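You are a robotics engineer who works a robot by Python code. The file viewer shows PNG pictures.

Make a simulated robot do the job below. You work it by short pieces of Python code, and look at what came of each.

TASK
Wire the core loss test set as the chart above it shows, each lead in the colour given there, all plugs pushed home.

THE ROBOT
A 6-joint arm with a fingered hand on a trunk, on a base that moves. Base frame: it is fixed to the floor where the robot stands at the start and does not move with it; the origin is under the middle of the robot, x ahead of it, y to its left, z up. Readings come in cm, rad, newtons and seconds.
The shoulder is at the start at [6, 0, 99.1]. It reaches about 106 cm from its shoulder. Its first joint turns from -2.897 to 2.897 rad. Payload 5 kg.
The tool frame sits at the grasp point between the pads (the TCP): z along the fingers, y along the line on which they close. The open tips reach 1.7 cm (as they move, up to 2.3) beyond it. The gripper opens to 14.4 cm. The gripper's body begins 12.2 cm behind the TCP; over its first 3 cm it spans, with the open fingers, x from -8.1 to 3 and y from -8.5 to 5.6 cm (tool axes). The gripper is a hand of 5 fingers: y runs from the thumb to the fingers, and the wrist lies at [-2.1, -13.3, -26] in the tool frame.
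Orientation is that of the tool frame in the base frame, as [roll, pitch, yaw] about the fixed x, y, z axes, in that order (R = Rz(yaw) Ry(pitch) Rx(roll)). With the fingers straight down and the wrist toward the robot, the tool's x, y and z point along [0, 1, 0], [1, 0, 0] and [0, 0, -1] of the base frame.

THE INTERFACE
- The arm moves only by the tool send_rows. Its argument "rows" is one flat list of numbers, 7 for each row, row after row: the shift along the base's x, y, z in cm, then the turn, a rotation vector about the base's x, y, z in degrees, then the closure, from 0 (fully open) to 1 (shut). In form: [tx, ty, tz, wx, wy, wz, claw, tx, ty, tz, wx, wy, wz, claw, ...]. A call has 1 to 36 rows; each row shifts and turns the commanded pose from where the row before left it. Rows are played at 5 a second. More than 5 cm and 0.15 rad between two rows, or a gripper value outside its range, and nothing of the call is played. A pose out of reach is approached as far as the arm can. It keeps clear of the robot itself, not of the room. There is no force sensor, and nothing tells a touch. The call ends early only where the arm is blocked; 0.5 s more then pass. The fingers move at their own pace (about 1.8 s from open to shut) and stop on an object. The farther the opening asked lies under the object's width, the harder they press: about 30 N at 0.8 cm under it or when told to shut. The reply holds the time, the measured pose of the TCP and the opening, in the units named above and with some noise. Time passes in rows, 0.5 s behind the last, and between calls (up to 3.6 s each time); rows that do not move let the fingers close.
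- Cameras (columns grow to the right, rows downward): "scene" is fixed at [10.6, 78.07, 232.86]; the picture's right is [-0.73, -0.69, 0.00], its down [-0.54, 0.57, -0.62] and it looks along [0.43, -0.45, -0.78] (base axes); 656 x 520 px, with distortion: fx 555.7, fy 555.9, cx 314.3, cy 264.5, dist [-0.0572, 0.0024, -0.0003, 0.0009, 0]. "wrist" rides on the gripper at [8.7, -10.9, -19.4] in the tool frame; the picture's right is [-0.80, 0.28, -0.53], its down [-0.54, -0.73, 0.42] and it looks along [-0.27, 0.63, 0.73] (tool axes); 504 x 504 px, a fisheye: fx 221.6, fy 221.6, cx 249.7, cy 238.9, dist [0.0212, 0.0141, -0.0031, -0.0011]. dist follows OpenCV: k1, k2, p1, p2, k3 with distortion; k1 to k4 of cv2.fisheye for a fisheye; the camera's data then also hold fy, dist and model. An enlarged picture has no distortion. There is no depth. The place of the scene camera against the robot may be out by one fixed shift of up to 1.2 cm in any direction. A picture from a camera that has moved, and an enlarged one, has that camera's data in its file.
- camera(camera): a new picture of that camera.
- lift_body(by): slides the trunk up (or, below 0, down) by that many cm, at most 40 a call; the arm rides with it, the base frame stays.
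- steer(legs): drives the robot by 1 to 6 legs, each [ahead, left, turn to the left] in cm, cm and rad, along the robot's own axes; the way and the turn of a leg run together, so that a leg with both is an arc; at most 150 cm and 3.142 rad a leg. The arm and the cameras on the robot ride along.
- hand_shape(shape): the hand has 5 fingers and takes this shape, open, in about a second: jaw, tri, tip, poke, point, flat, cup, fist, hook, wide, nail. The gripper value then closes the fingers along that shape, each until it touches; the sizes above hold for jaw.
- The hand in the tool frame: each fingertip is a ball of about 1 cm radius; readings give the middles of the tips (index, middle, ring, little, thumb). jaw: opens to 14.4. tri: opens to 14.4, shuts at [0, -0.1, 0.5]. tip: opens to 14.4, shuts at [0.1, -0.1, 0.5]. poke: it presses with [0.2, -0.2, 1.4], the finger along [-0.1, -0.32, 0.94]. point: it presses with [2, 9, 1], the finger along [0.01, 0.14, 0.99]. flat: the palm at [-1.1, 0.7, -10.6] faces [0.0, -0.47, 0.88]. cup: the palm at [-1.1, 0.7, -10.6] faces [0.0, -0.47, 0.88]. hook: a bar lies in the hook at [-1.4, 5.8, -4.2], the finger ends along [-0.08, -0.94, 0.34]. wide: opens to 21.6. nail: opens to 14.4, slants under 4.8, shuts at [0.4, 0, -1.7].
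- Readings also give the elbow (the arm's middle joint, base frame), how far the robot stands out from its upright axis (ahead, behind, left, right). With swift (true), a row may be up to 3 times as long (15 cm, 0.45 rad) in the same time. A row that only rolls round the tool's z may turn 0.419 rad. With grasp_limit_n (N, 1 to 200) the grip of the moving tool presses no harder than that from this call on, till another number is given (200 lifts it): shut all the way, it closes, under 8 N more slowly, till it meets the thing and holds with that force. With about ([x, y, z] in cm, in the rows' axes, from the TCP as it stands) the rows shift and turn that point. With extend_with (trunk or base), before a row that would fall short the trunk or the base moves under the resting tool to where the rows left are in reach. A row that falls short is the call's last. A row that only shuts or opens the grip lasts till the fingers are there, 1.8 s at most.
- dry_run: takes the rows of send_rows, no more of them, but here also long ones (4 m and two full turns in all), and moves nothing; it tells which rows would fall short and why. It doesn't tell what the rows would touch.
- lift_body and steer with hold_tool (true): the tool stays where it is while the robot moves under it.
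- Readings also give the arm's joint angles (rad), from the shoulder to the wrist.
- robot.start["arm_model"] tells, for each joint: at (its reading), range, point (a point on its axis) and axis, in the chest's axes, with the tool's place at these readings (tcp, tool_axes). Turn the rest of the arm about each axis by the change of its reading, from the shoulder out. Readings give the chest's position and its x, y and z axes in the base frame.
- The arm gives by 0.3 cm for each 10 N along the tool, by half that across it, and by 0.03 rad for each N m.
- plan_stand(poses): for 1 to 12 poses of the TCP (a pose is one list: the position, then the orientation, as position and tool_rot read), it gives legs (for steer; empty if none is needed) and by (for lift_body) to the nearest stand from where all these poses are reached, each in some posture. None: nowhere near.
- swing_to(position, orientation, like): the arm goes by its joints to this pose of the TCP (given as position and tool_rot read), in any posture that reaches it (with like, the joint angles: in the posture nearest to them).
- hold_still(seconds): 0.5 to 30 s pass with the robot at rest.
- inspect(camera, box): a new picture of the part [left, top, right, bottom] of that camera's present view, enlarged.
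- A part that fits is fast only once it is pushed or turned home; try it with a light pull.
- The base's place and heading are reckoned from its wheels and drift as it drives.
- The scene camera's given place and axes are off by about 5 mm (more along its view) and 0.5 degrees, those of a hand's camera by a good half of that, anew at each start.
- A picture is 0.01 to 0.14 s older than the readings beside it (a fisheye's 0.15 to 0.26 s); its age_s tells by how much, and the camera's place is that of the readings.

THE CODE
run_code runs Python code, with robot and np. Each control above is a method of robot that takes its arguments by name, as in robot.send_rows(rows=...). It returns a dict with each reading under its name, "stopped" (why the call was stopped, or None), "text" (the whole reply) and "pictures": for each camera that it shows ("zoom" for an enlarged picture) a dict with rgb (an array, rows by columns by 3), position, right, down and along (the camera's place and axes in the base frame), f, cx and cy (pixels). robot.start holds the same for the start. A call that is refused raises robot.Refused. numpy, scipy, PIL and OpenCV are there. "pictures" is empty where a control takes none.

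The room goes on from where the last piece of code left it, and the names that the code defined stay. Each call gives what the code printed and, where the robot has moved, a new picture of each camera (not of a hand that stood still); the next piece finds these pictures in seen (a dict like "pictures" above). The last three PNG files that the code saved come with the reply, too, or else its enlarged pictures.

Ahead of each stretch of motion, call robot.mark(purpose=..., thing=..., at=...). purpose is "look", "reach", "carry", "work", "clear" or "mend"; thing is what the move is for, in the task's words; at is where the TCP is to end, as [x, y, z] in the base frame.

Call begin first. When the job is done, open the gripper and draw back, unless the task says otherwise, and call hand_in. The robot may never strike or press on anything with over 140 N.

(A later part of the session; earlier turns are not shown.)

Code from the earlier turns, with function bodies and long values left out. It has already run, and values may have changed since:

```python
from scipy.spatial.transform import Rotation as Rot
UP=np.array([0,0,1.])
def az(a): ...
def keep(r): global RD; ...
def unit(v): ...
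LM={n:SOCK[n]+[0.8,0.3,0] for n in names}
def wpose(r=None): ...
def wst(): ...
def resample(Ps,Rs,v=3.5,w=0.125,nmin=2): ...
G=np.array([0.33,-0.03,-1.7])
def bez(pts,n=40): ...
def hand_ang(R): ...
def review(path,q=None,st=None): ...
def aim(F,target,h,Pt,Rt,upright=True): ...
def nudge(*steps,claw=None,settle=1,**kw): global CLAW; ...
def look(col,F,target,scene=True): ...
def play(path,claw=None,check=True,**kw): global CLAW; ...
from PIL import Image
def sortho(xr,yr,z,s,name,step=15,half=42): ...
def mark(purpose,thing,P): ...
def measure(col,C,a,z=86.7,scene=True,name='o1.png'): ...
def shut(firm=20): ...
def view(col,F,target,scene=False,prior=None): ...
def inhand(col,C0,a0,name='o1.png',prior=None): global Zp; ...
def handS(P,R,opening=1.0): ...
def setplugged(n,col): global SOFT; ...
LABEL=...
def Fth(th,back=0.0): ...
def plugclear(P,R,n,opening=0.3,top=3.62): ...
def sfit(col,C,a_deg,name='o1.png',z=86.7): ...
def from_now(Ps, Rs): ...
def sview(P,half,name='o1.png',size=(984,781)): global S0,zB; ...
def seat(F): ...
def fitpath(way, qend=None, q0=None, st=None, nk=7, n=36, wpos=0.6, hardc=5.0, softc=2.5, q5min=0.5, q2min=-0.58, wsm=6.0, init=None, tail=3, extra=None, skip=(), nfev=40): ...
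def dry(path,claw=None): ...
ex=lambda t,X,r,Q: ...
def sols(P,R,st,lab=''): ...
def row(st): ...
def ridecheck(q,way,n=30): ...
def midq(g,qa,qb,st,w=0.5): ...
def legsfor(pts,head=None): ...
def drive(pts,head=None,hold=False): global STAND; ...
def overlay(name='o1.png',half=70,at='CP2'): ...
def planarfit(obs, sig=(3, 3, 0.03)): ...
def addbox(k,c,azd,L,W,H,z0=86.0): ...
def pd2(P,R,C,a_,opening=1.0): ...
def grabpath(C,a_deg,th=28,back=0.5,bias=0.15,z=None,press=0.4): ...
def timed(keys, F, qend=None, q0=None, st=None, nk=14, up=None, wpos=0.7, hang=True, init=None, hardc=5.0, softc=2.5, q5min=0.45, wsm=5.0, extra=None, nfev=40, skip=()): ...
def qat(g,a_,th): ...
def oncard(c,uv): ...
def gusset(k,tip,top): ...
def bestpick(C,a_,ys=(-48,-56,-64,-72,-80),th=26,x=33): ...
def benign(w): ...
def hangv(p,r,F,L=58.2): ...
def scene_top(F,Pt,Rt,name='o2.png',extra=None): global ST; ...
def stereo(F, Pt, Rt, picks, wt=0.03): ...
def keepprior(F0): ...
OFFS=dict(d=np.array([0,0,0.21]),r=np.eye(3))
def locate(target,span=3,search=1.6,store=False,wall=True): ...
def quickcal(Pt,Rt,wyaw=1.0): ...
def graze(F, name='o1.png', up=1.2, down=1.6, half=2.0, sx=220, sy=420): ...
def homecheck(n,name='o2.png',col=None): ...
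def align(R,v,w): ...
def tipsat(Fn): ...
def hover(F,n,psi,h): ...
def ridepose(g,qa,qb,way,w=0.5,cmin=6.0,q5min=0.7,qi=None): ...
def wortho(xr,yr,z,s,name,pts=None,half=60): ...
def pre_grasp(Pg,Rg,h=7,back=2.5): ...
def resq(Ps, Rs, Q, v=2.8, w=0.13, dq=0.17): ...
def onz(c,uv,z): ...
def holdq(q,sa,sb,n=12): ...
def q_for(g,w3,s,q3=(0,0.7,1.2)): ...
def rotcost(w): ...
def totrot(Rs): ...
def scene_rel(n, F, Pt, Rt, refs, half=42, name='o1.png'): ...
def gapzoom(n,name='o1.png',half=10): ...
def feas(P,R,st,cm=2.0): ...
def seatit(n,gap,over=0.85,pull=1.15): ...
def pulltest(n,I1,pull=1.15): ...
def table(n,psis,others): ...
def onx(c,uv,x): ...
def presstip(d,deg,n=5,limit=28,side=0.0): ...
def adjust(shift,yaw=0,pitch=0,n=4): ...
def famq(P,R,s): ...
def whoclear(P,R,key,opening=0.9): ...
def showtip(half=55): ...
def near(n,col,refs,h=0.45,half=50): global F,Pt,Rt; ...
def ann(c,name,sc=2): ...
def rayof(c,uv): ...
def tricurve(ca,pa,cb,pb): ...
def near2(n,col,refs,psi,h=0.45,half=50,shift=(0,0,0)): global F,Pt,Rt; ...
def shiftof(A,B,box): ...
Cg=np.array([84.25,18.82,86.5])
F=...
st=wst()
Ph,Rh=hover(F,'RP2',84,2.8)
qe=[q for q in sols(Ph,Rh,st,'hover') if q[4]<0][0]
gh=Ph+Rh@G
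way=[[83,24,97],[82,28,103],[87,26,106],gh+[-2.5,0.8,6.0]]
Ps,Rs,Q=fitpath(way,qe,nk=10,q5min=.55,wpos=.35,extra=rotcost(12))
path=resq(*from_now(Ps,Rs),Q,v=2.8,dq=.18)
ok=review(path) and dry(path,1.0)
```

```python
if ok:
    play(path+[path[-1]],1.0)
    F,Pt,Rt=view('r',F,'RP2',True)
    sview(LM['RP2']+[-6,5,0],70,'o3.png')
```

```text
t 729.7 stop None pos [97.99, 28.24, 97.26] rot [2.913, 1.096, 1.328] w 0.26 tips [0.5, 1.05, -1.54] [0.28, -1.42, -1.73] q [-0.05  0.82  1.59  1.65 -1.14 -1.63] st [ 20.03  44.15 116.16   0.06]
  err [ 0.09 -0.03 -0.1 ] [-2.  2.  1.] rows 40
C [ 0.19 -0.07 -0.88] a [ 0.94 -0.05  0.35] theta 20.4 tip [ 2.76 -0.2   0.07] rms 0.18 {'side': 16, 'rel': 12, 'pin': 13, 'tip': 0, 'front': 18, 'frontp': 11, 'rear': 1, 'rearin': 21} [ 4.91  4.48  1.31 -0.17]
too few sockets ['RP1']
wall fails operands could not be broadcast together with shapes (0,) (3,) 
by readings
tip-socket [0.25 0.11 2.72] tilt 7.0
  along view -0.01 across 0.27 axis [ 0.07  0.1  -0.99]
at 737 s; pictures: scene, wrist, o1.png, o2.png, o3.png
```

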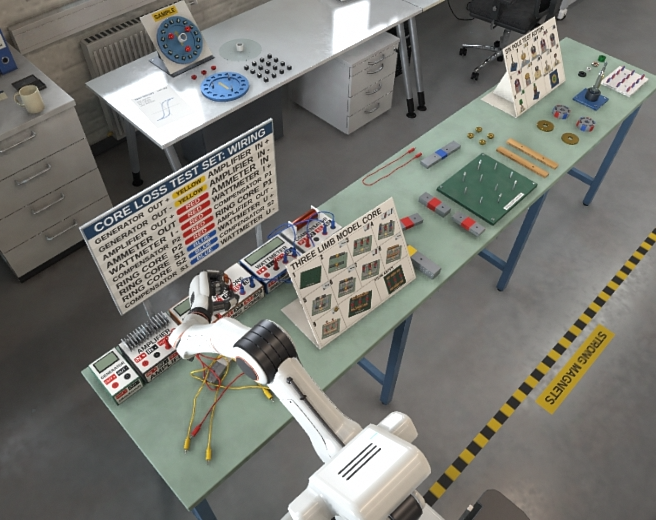

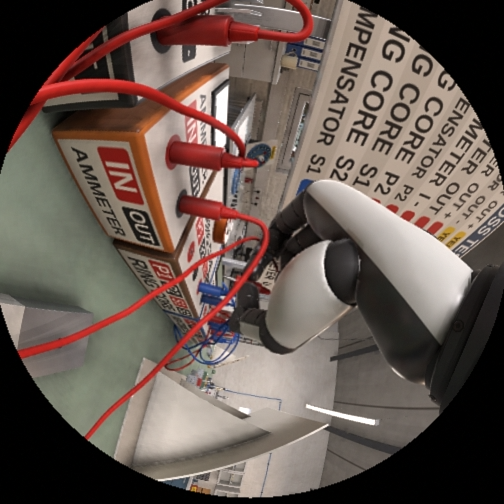

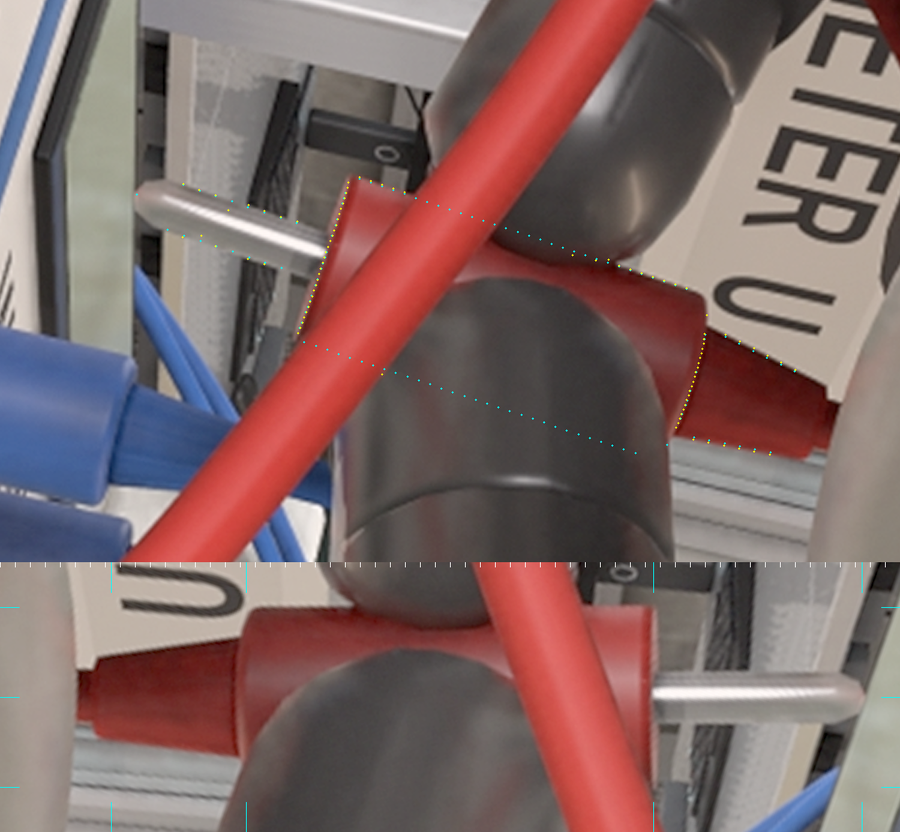

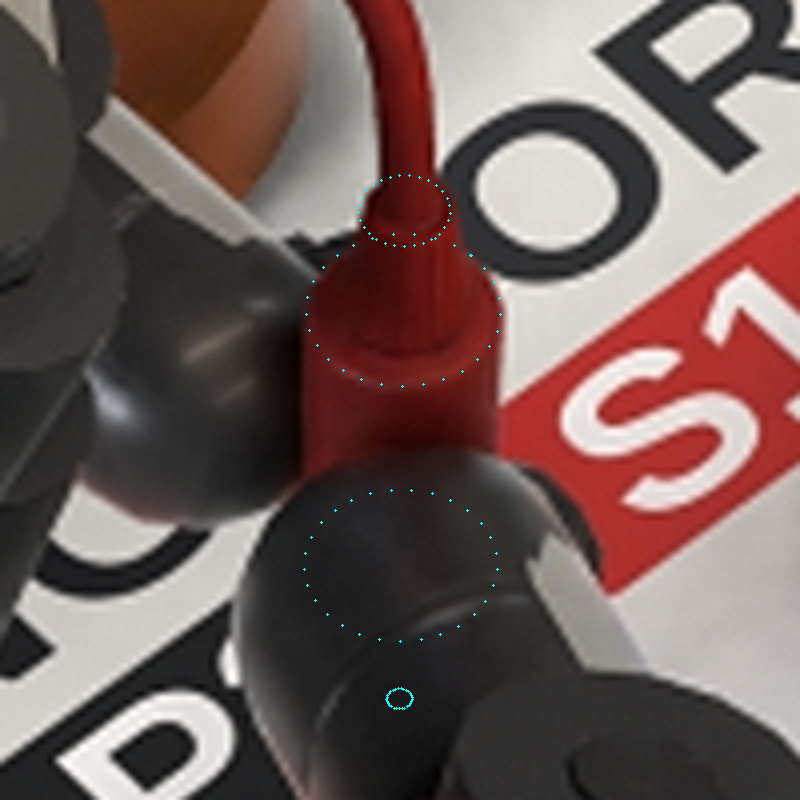

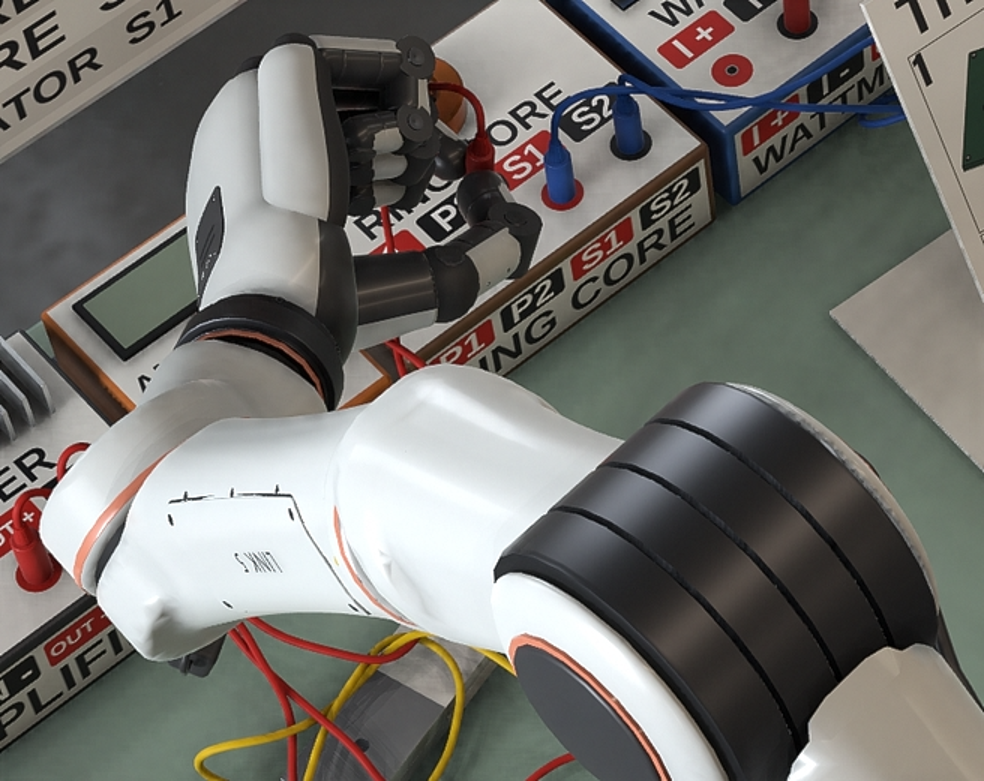

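```python
sview(LM['RP2']+[0,2,5],30,'o1.png')
z=robot.inspect(camera='wrist',box=[190,180,330,320]);Image.fromarray(z['pictures']['zoom']['rgb']).resize((1008,1008),Image.BICUBIC).point(lambda v:int(255*(v/255)**0.7)).save('o2.png')
sortho((58,100),(10,74),86.3,16,'o3.png')
P,R=wpose();S,r=handS(P,R,0.3);print(np.c_[np.arange(len(S)),S-LM['RP2'],r].round(1))
```

```text
[[ 0.   1.7  0.4  5.6  1. ]
 [ 1.   3.4  1.4  6.4  1.4]
 [ 2.   4.7  2.3  6.9  1.1]
 [ 3.   5.8  3.3  7.4  1.4]
 [ 4.   5.2  5.3  8.2  1.2]
 [ 5.   4.6  7.4  9.   1.6]
 [ 6.  -1.5  0.9  5.5  1.1]
 [ 7.  -3.1  1.3  5.7  1.2]
 [ 8.  -4.6  1.7  6.   1.6]
 [ 9.  -5.2  3.8  6.7  1.3]
 [10.  -5.7  6.   7.3  1.6]
 [11.  -4.2  9.6  8.9  2.3]
 [12.  -2.7 12.4 10.5  2.3]
 [13.   0.5  2.8  8.6  1.4]
 [14.   4.2  2.1  9.   1.4]
 [15.   0.   2.6 11.1  1.4]
 [16.   3.4  1.8 11.3  1.4]
 [17.  -0.6  2.7 13.2  1.2]
 [18.   1.   1.6 13.2  1.2]
 [19.   4.   6.2 11.5  2. ]
 [20.   2.2  5.6 15.2  2.2]
 [21.  -1.   8.9 15.7  2.8]
 [22.   1.2 10.5 11.   2.7]
 [23.  -2.9 12.7 13.8  4.2]
 [24.  -6.3 14.9 14.3  4.4]
 [25.  -8.7 17.8 15.4  4.4]
 [26.  -9.1 22.1  5.   2. ]
 [27.  -8.2 20.   8.6  1.3]]
at 754 s; pictures: o1.png, o2.png, o3.png
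```

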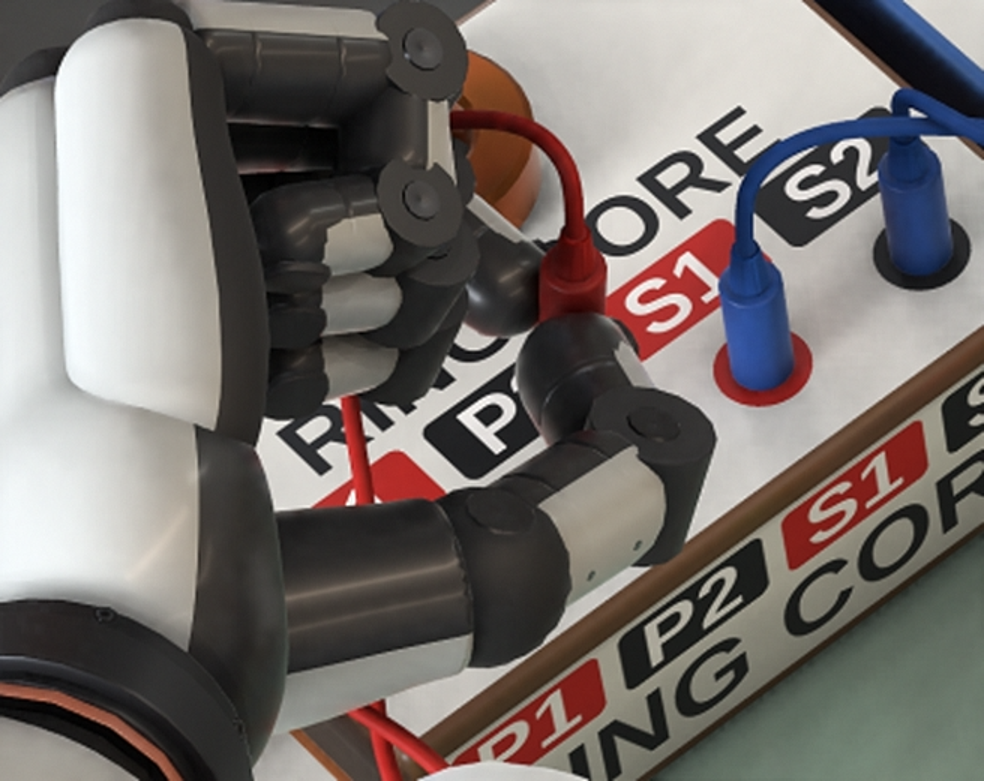

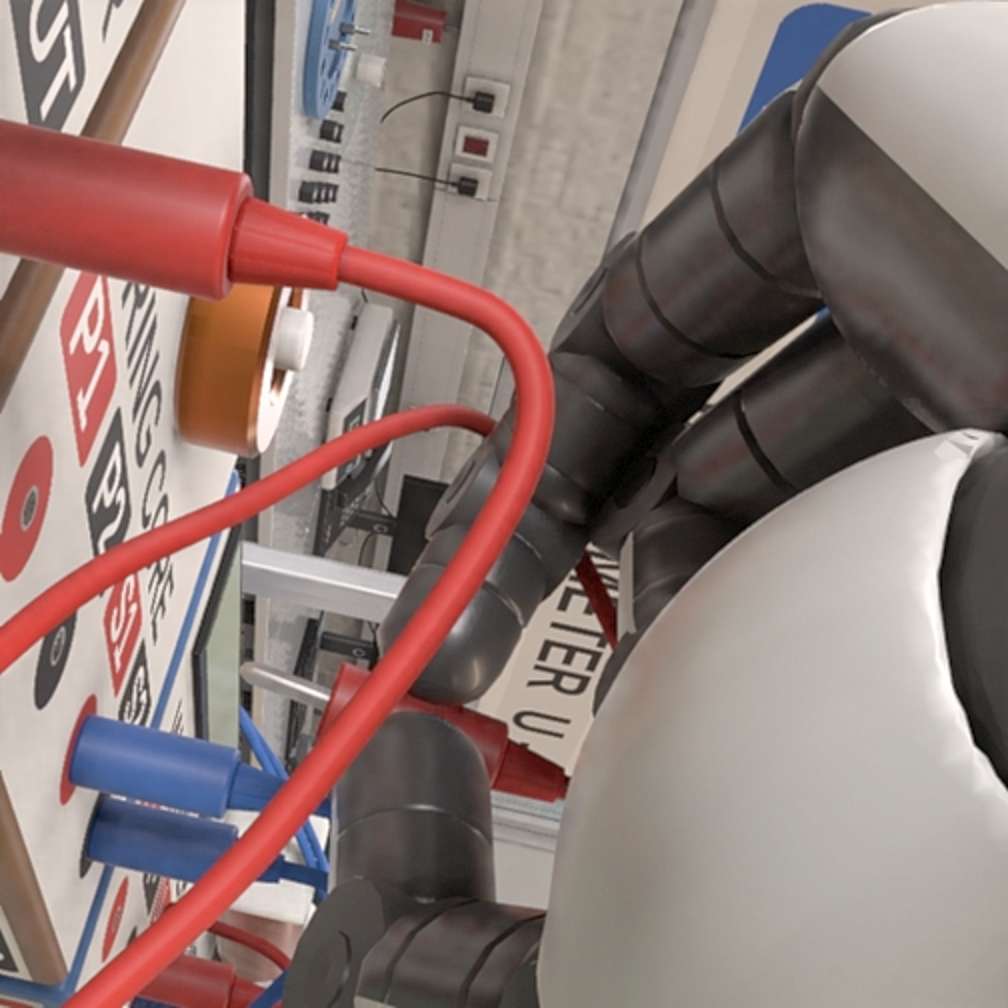

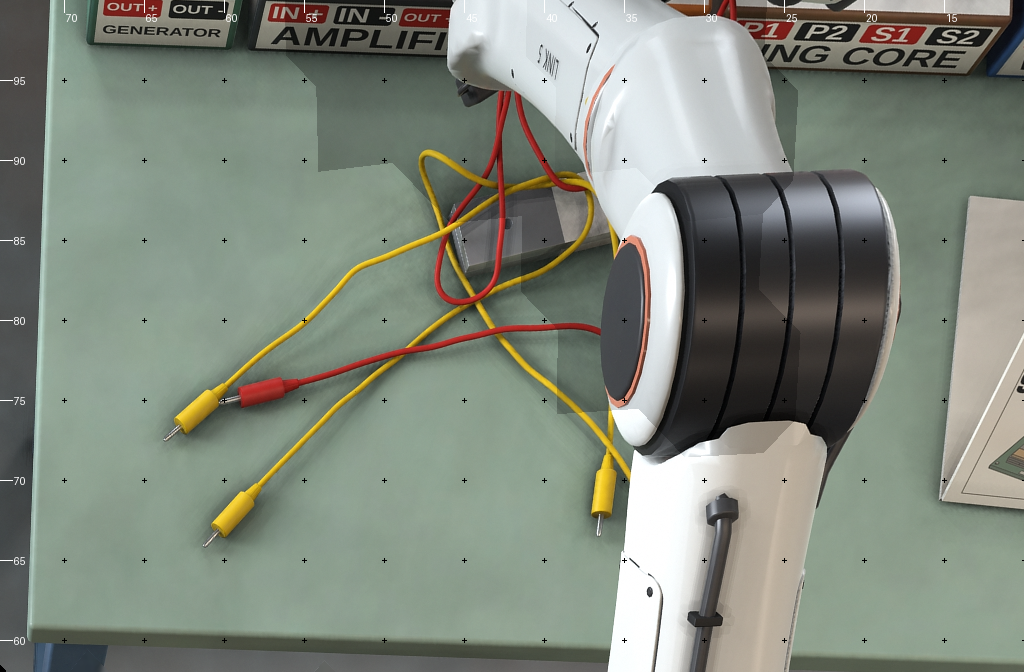

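```python
for psi in (76,82,88,94):
    P,R=hover(F,'RP2',psi,-1.35);print('RP2',psi,{n:np.round(plugclear(P,R,n),2) for n in ('RS1','MO','MI','AO-')},whoclear(P,R,'boxes',.3)[:2],whoclear(P,R,'toroid',.3)[0])
F2=inhand('r',F['C'],F['a'],None);seat(F2)
print(hand_ang(wpose()[1]))
```

```text
RP2 76 {'RS1': array([3.21, 0.  ]), 'MO': array([ 0.34, 11.  ]), 'MI': array([-0.33, 12.  ]), 'AO-': array([ 3.09, 24.  ])} [(6, 0.42), (0, 0.47)] (2, 1.2)
RP2 82 {'RS1': array([3.36, 0.  ]), 'MO': array([-0.07, 22.  ]), 'MI': array([ 0.55, 12.  ]), 'AO-': array([ 4.01, 23.  ])} [(6, 0.42), (0, 0.47)] (1, 1.74)
RP2 88 {'RS1': array([3.49, 6.  ]), 'MO': array([-0.39, 22.  ]), 'MI': array([ 0.57, 22.  ]), 'AO-': array([ 4.74, 23.  ])} [(6, 0.42), (0, 0.47)] (1, 2.09)
RP2 94 {'RS1': array([3.34, 6.  ]), 'MO': array([-0.31, 22.  ]), 'MI': array([ 0.66, 22.  ]), 'AO-': array([ 5.71, 23.  ])} [(6, 0.42), (0, 0.47)] (1, 2.47)
C [ 0.19 -0.08 -0.82] a [ 0.93 -0.01  0.36] theta 20.9 tip [ 2.76 -0.12  0.16] rms 0.15 {'side': 18, 'rel': 11, 'pin': 14, 'tip': 0, 'front': 18, 'frontp': 10, 'rear': 1, 'rearin': 18} [ 5.74  3.84  2.53 -0.16]
tips along/perp (index, thumb) [0.02, 0.78, -0.23, 0.88]
(np.float64(84.07512293639653), np.float64(-63.522850354181536))
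at 758 s; pictures: 1996_zoom.png
```

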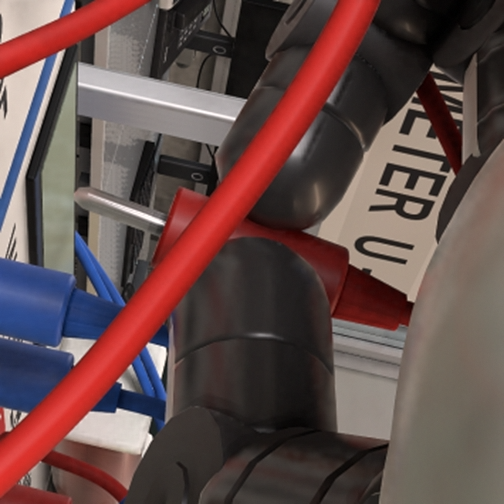

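```python
F=dict(F2);F['a']=unit(F['a']+np.array([0,-.015,0]));F['tip']=(F2['tip']+np.array([2.76,-0.2,0.07]))/2
def tilted(F,deg):
    Fx=dict(F);Fx['a']=Rot.from_rotvec([0,-np.radians(deg),0]).apply(F['a']);return Fx
def near3(n,col,refs,psi,deg=0,h=0.45,half=50,shift=(0,0,0),refit=False):
    global F,Pt,Rt
    Pn,Rn=hover(tilted(F,deg),n,psi,h);Pn=Pn+shift;P,R=wpose();Ps=bez([P,Pn+[0,0,1.4],Pn],10)
    path=resample(Ps,[Rot.from_rotvec(t*Rot.from_matrix(Rn@R.T).as_rotvec()).as_matrix()@R for t in np.linspace(0,1,10)],v=0.9,w=0.03)
    play(path+[path[-1]]*2,1.0)
    Fn=inhand(col,F['C'],F['a'],None)
    if refit and Fn: F=Fn
    look(n,refs,half);return Fn
def look(n,refs,half=50):
    global Pt,Rt
    Pt,Rt=wpose();Pt=Pt+OFFS['d'];aim(F,n,0,Pt,Rt)
    scene_rel(n,F,Pt,Rt,refs,half=half);graze(F,'o2.png',up=1.6,down=1.0,sy=300)
print(tilted(F,2.5)['a'])
Fn=near3('RP2','r',['I+'],80,2.5,0.4)
```

```text
[ 0.92 -0.03  0.4 ]
t 764.0 stop None pos [97.88, 28.43, 94.96] rot [3.068, 1.163, 1.389] w 0.22 tips [0.47, 1.15, -1.4] [0.28, -1.42, -1.73] q [-0.08  0.93  1.47  1.8  -1.23 -1.74] st [ 20.03  44.16 116.16   0.06]
  err [ 0.06  0.14 -0.05] [-2. -1. -4.] rows 8
C [ 0.2  -0.08 -0.82] a [ 0.94 -0.02  0.35] theta 20.3 tip [ 2.78 -0.14  0.13] rms 0.24 {'side': 23, 'rel': 10, 'pin': 14, 'tip': 1, 'front': 18, 'frontp': 9, 'rear': 0, 'rearin': 13} [6.   3.39 2.21 0.02]
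tip-socket [0.07 0.14 0.35] tilt 2.4
I+ [-0.15  0.39] 72 0.04
px/cm 150 right [-0.72 -0.69  0.  ]
picture right = world [-0.96 -0.29 -0.02]
at 767 s; pictures: scene, wrist, o1.png, o2.png
```

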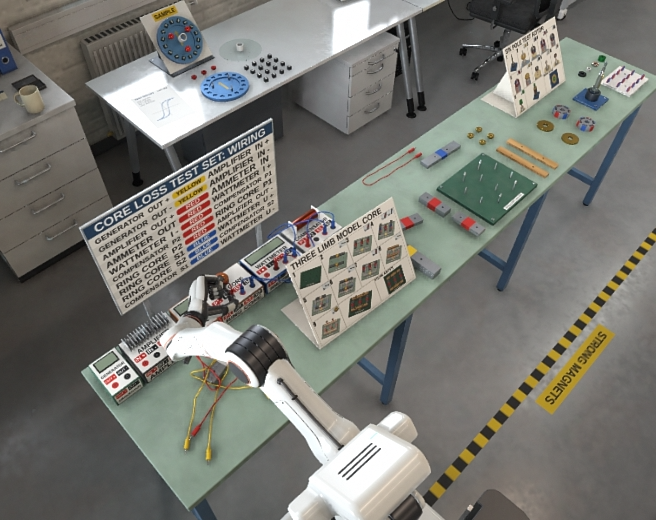

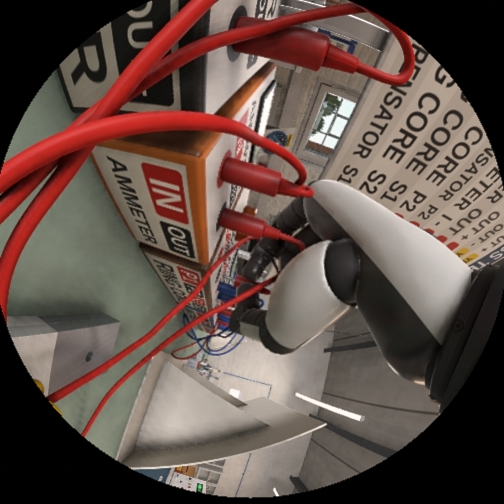

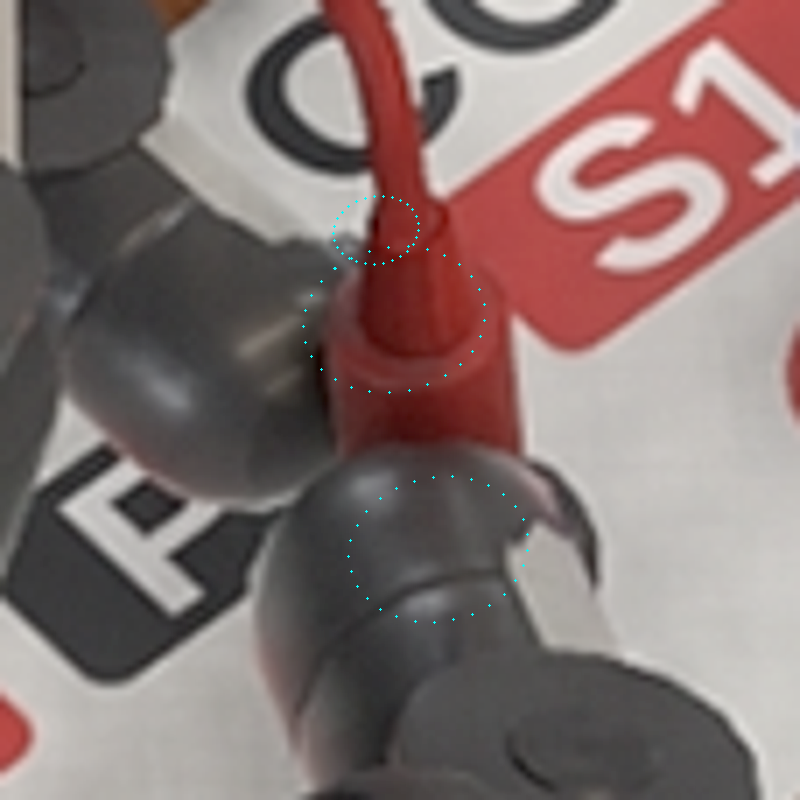

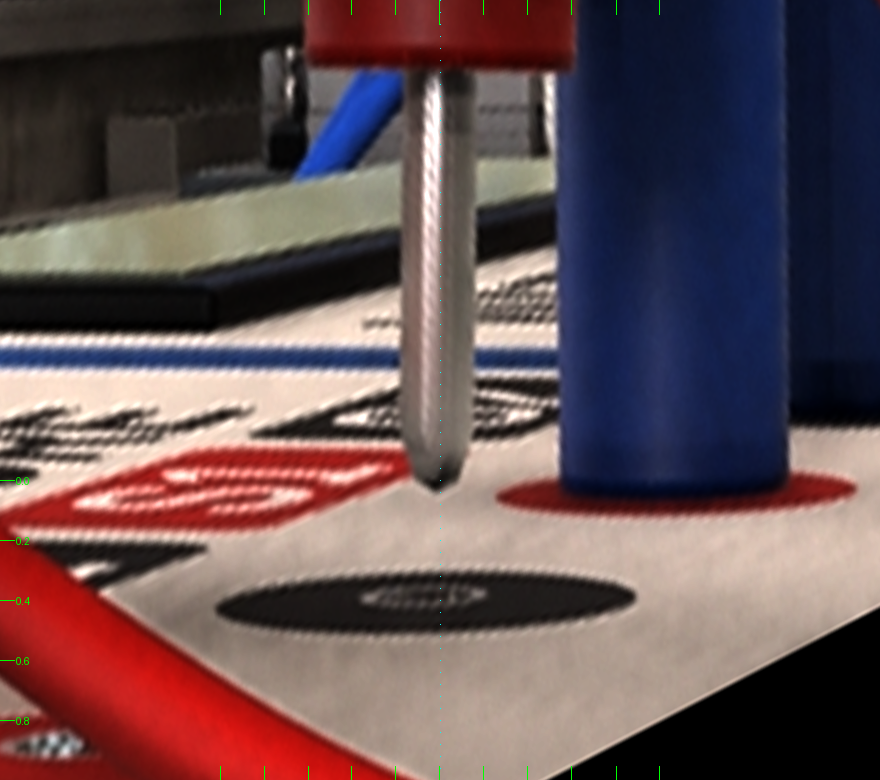

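```python
mark('work','red plug into '+LABEL['RP2'],wpose()[0]-UP*1.7)
nudge([0.09,-0.09,-.12],[0,0,-.2],[0,0,-.28],[0,0,-.28],[0,0,-.27],claw=1.0,settle=2)
graze(F,'o1.png',up=2.2,down=0.3,sy=300);homecheck('RP2','o2.png')
```

```text
t 769.8 stop None pos [97.96, 28.24, 93.85] rot [3.059, 1.162, 1.383] w 0.2 tips [0.47, 1.15, -1.4] [0.28, -1.42, -1.73] q [-0.07  0.95  1.45  1.79 -1.23 -1.72] st [ 20.02  44.16 116.16   0.06]
picture right = world [-0.95 -0.3  -0.02]
at 770 s; pictures: scene, wrist, o1.png, o2.png
```

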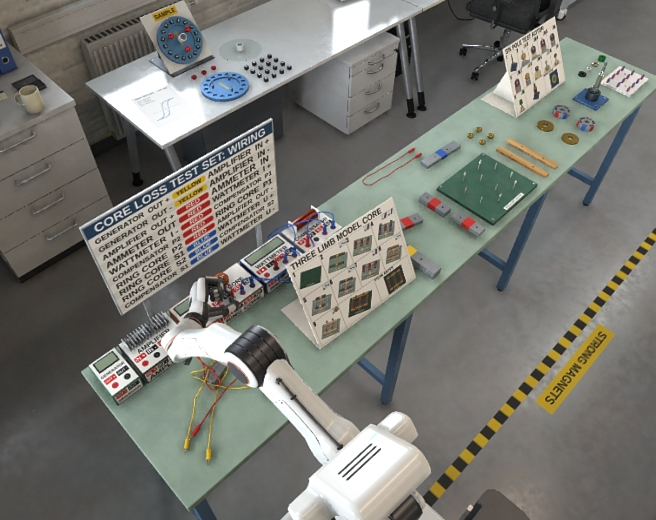

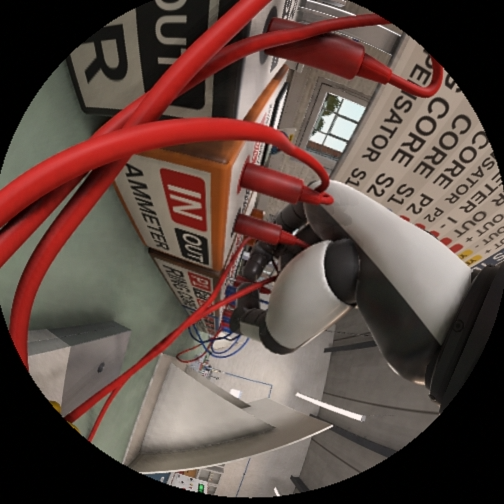

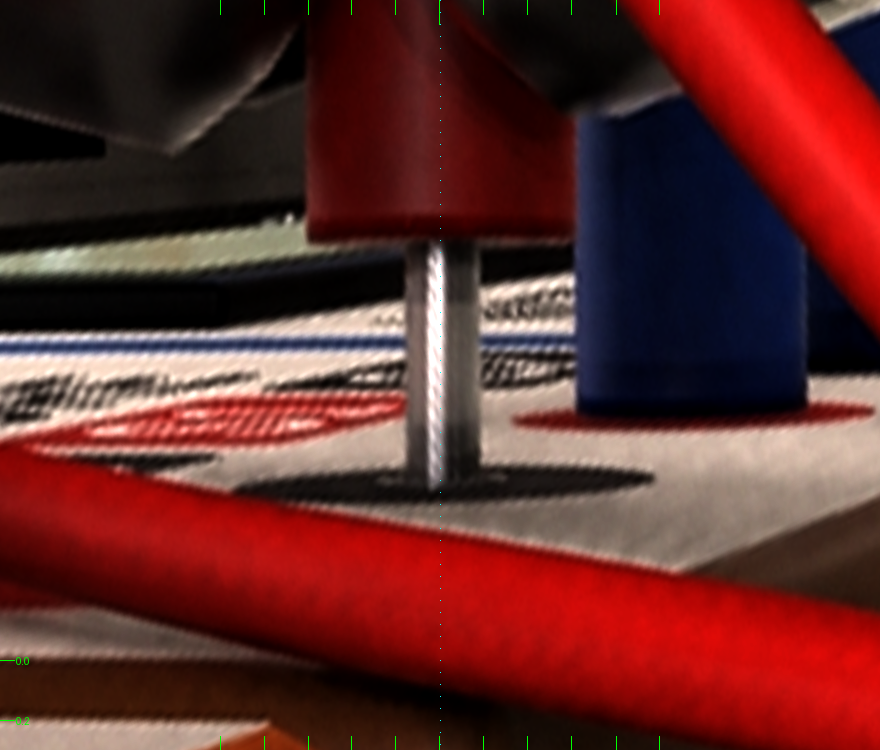

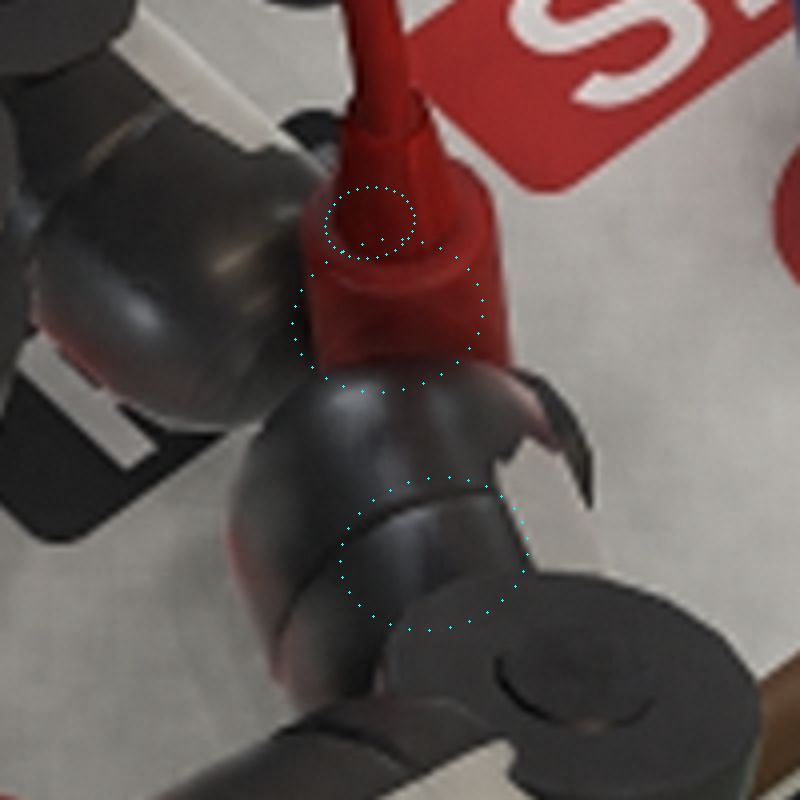

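```python
def presstip2(d,deg,n=5,limit=30,side=0.0,extra=(0,0,0)):
    P,R=wpose();w=R[:,1]*np.radians(deg);W=R@np.array([-2.1,-13.3,-26]);w=w*np.sign(np.cross(w,W)[2])*np.sign(deg)
    piv=R@F['C'];v=-UP*d-np.cross(w,piv)+side*R[:,1];e=np.array(extra,float);k=np.array([.08,.17,.25,.25,.25]) if n==5 else np.ones(n)/n;ke=np.array([.5,.5,0,0,0]) if n==5 else k
    nudge(*[np.r_[v*a+e*b,np.degrees(w)*a] for a,b in zip(k,ke)],claw=1.0,settle=2,grasp_limit_n=limit)
presstip2(0.81+0.8,4,side=-0.08,extra=(0.02,0.12,0))
I1=homecheck('RP2','o2.png');graze(F,'o1.png',up=2.6,down=0.0,sy=300)
```

```text
t 771.4 stop None pos [97.92, 28.26, 92.92] rot [3.043, 1.095, 1.37] w 0.05 tips [0.47, 1.15, -1.4] [0.0, -1.38, -1.81] q [-0.06  0.94  1.47  1.78 -1.17 -1.7 ] st [ 19.75  44.2  116.14   0.06]
picture right = world [-0.95 -0.29 -0.06]
at 771 s; pictures: scene, wrist, o2.png, o1.png
```

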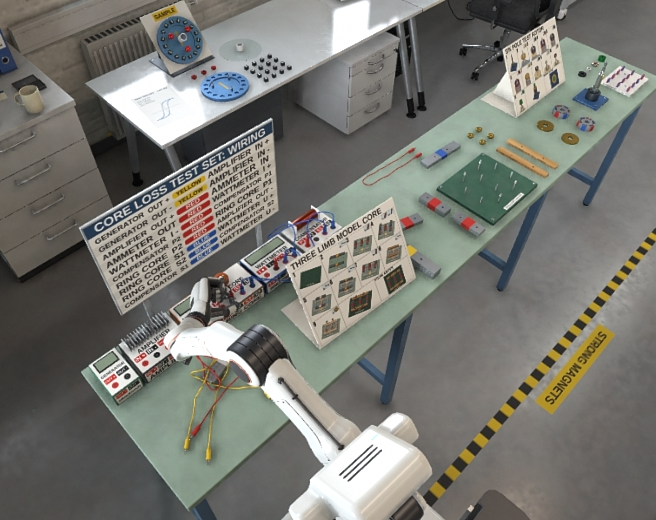

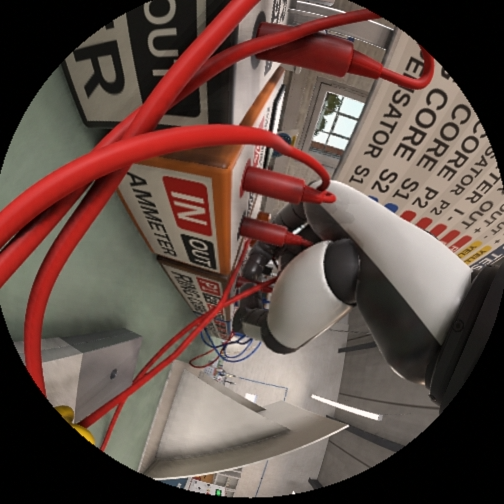

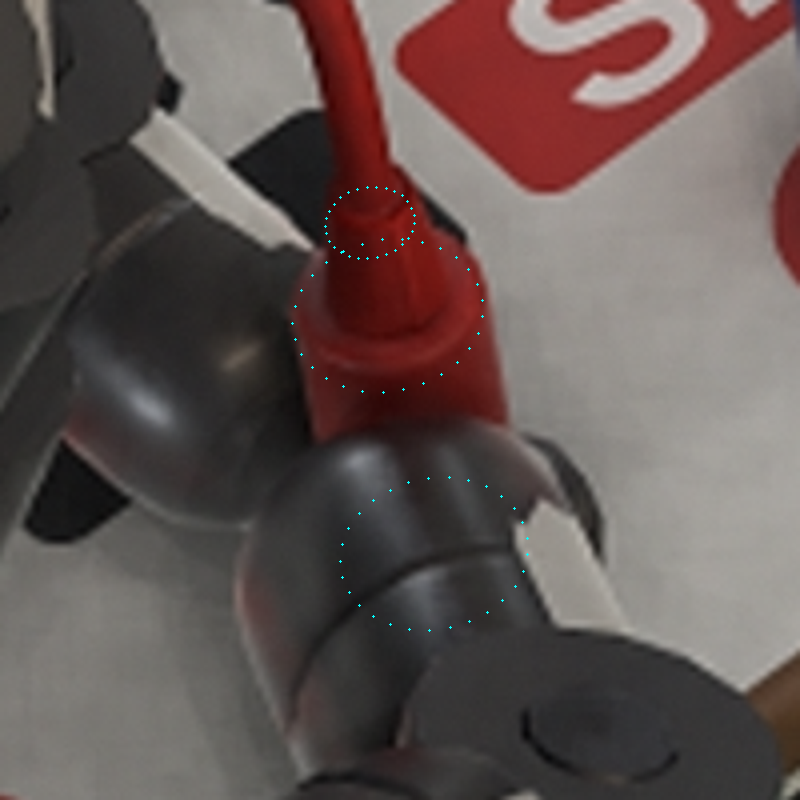

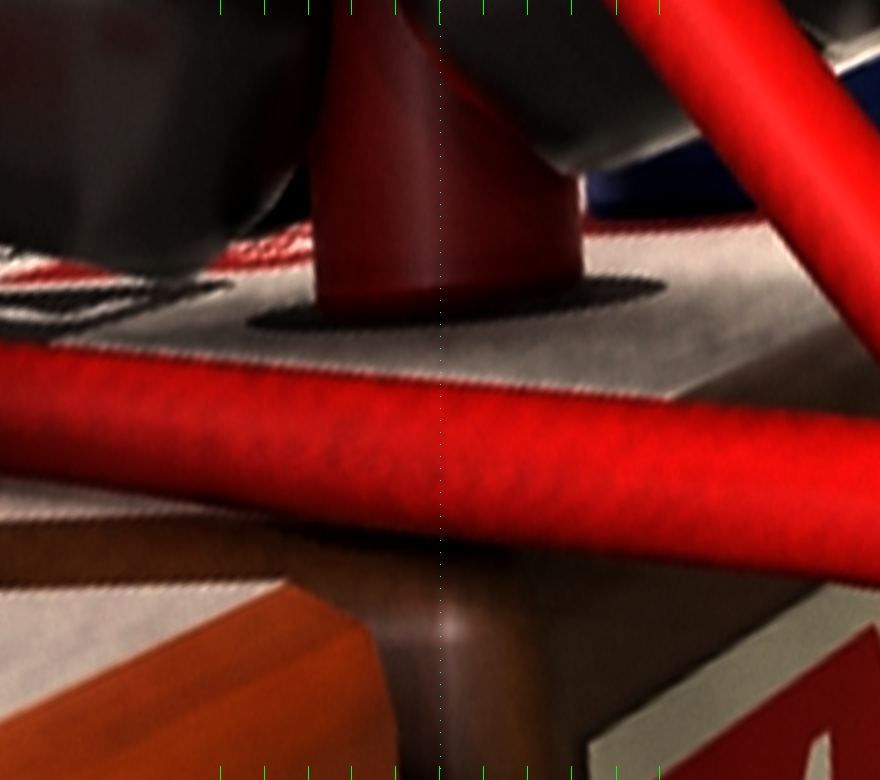

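```python
def pull2(n,I1,d=1.3):
    z=RD['position'][2];nudge([0,0,d*.55],[0,0,d*.45],claw=1.0);I2=homecheck(n,None);print('rose %.2f'%(RD['position'][2]-z))
    Image.fromarray(np.hstack([np.array(I1),np.array(I2)])).resize((1200,600)).save('o2.png');graze(F,'o1.png',up=2.6,down=0.0,sy=300)
pull2('RP2',I1,1.3)
```

```text
t 772.4 stop None pos [97.83, 28.24, 93.12] rot [3.07, 1.093, 1.394] w 0.0 tips [0.47, 1.15, -1.4] [0.16, -1.28, -1.63] q [-0.06  0.92  1.48  1.78 -1.17 -1.72] st [ 20.    44.1  116.17   0.06]
rose 0.20
picture right = world [-0.95 -0.29 -0.06]
at 772 s; pictures: scene, wrist, o2.png, o1.png
```

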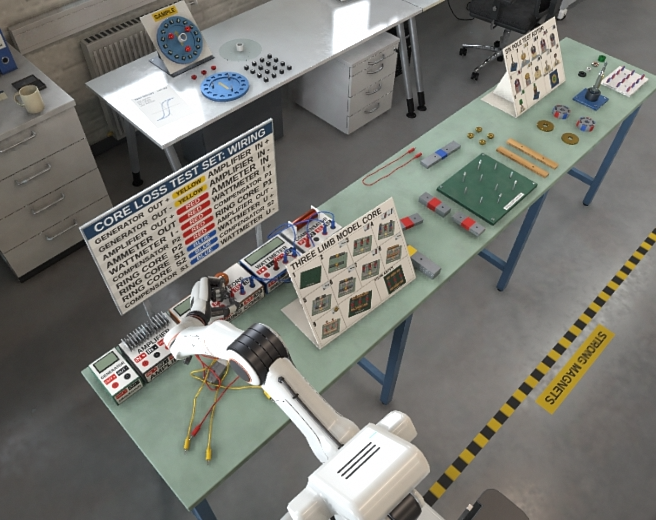

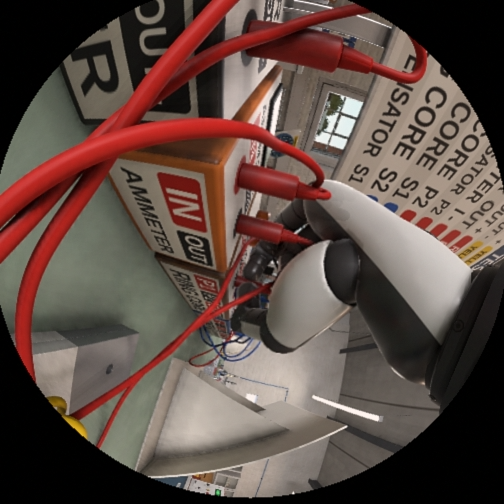

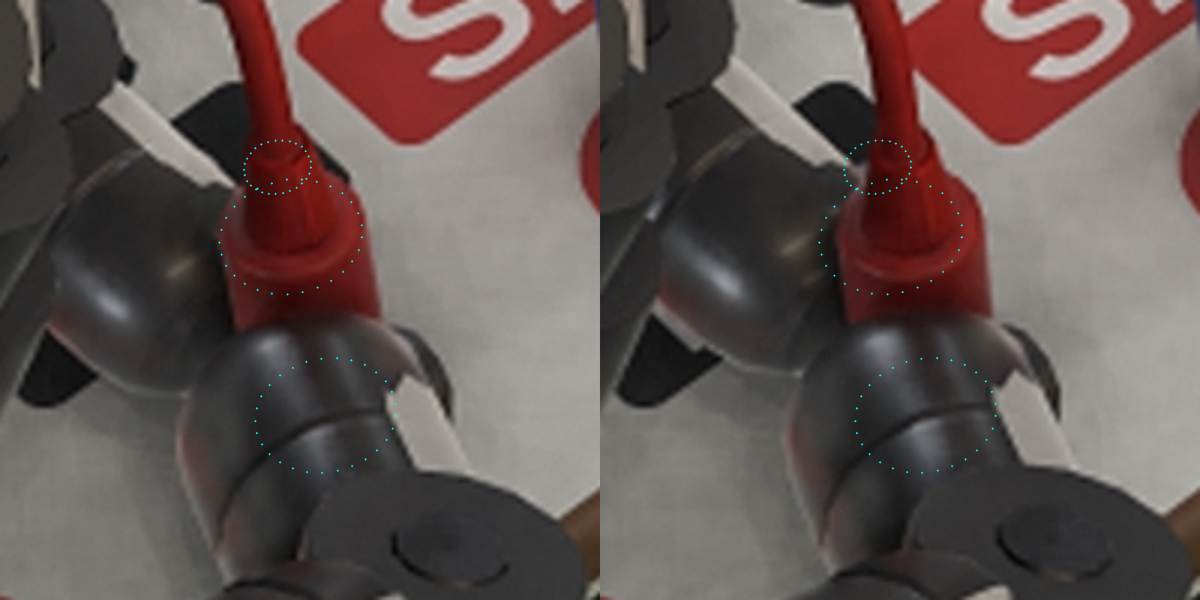

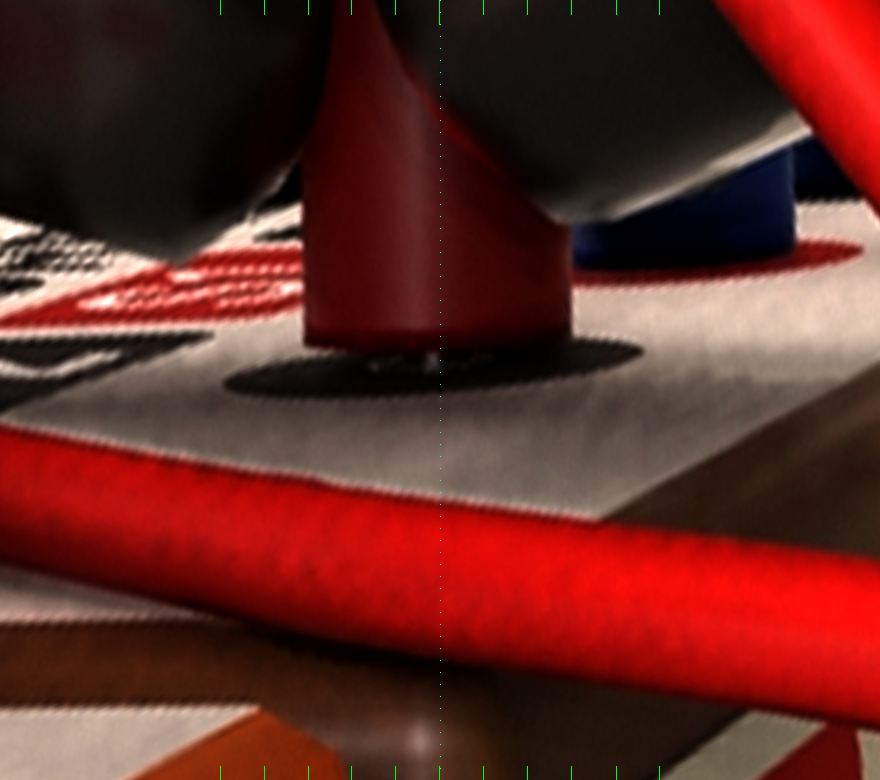

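```python
nudge([0,0.02,-.55],[0,0.02,-.55],[-0.03,0,-.45],claw=1.0,settle=2)
I1=homecheck('RP2','o2.png');graze(F,'o1.png',up=2.6,down=0.0,sy=300)
```

```text
t 773.4 stop None pos [98.02, 28.34, 92.82] rot [3.051, 1.096, 1.382] w 0.0 tips [0.49, 1.1, -1.36] [0.0, -1.32, -1.67] q [-0.06  0.94  1.47  1.77 -1.17 -1.71] st [ 19.73  44.22 116.11   0.06]
picture right = world [-0.95 -0.3  -0.06]
at 773 s; pictures: scene, wrist, o2.png, o1.png
```

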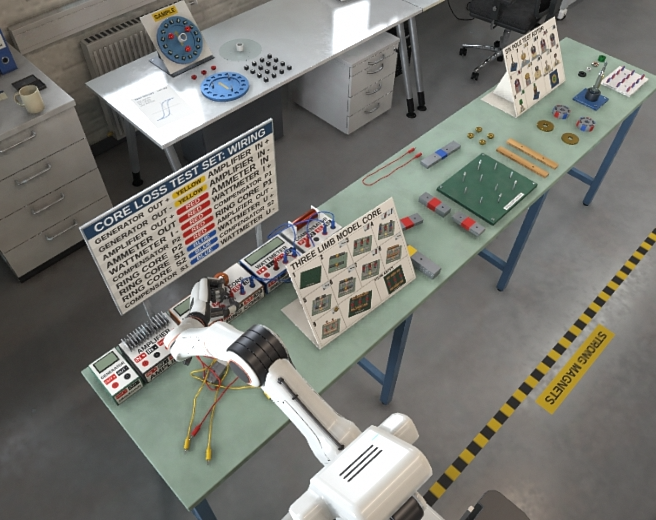

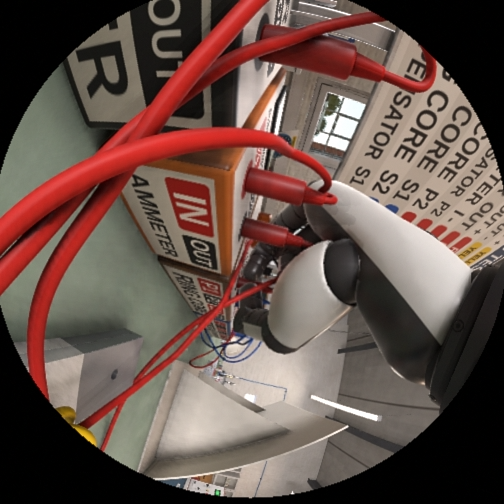

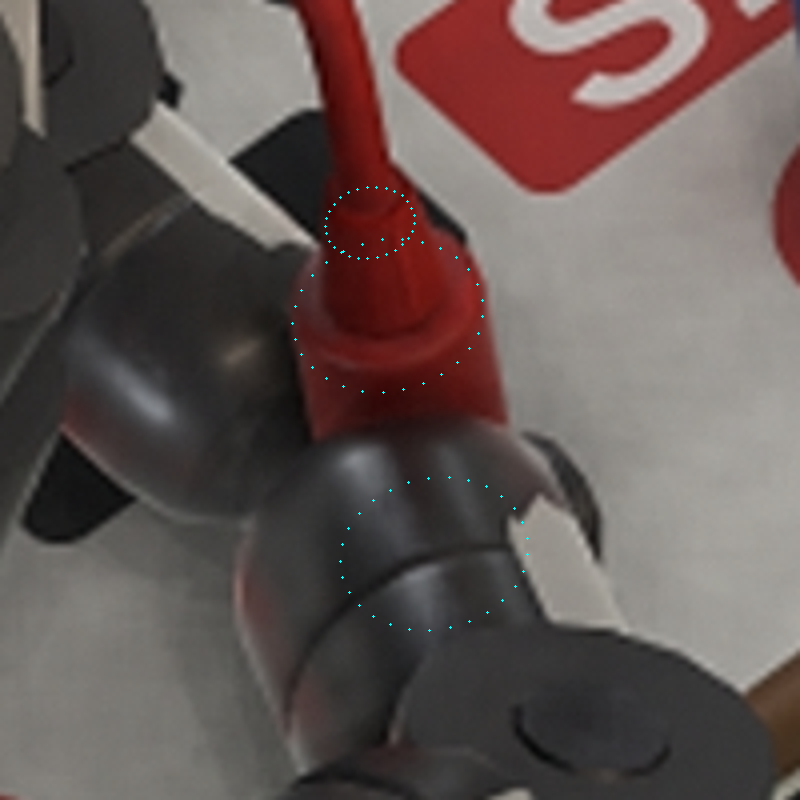

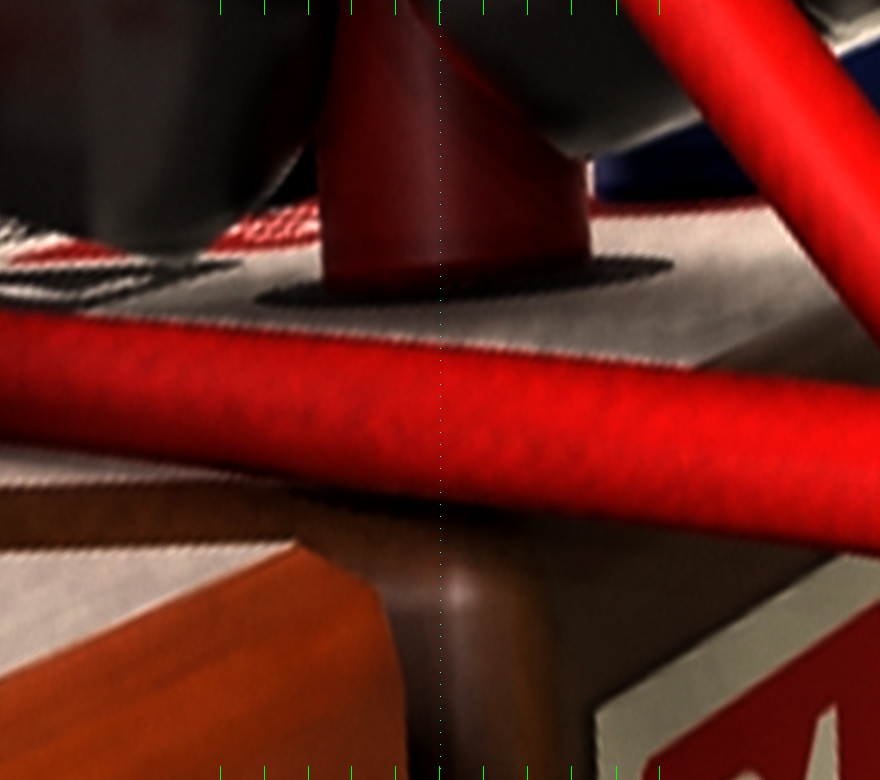

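```python
setplugged('RP2','r')
Fr=sfit('r',(75.5,57.6),103,'o1.png',z=86.6)
Fy=sfit('y',(74.3,61.7),130,'o2.png',z=86.6)
sortho((66,86),(48,68),86.2,45,'o3.png')
```

```text
r [75.38 57.69 86.6 ] az 104.1 [68] [0.62]
y [74.15 61.72 86.6 ] az 131.5 [68] [0.7]
at 773 s; pictures: o1.png, o2.png, o3.png
```

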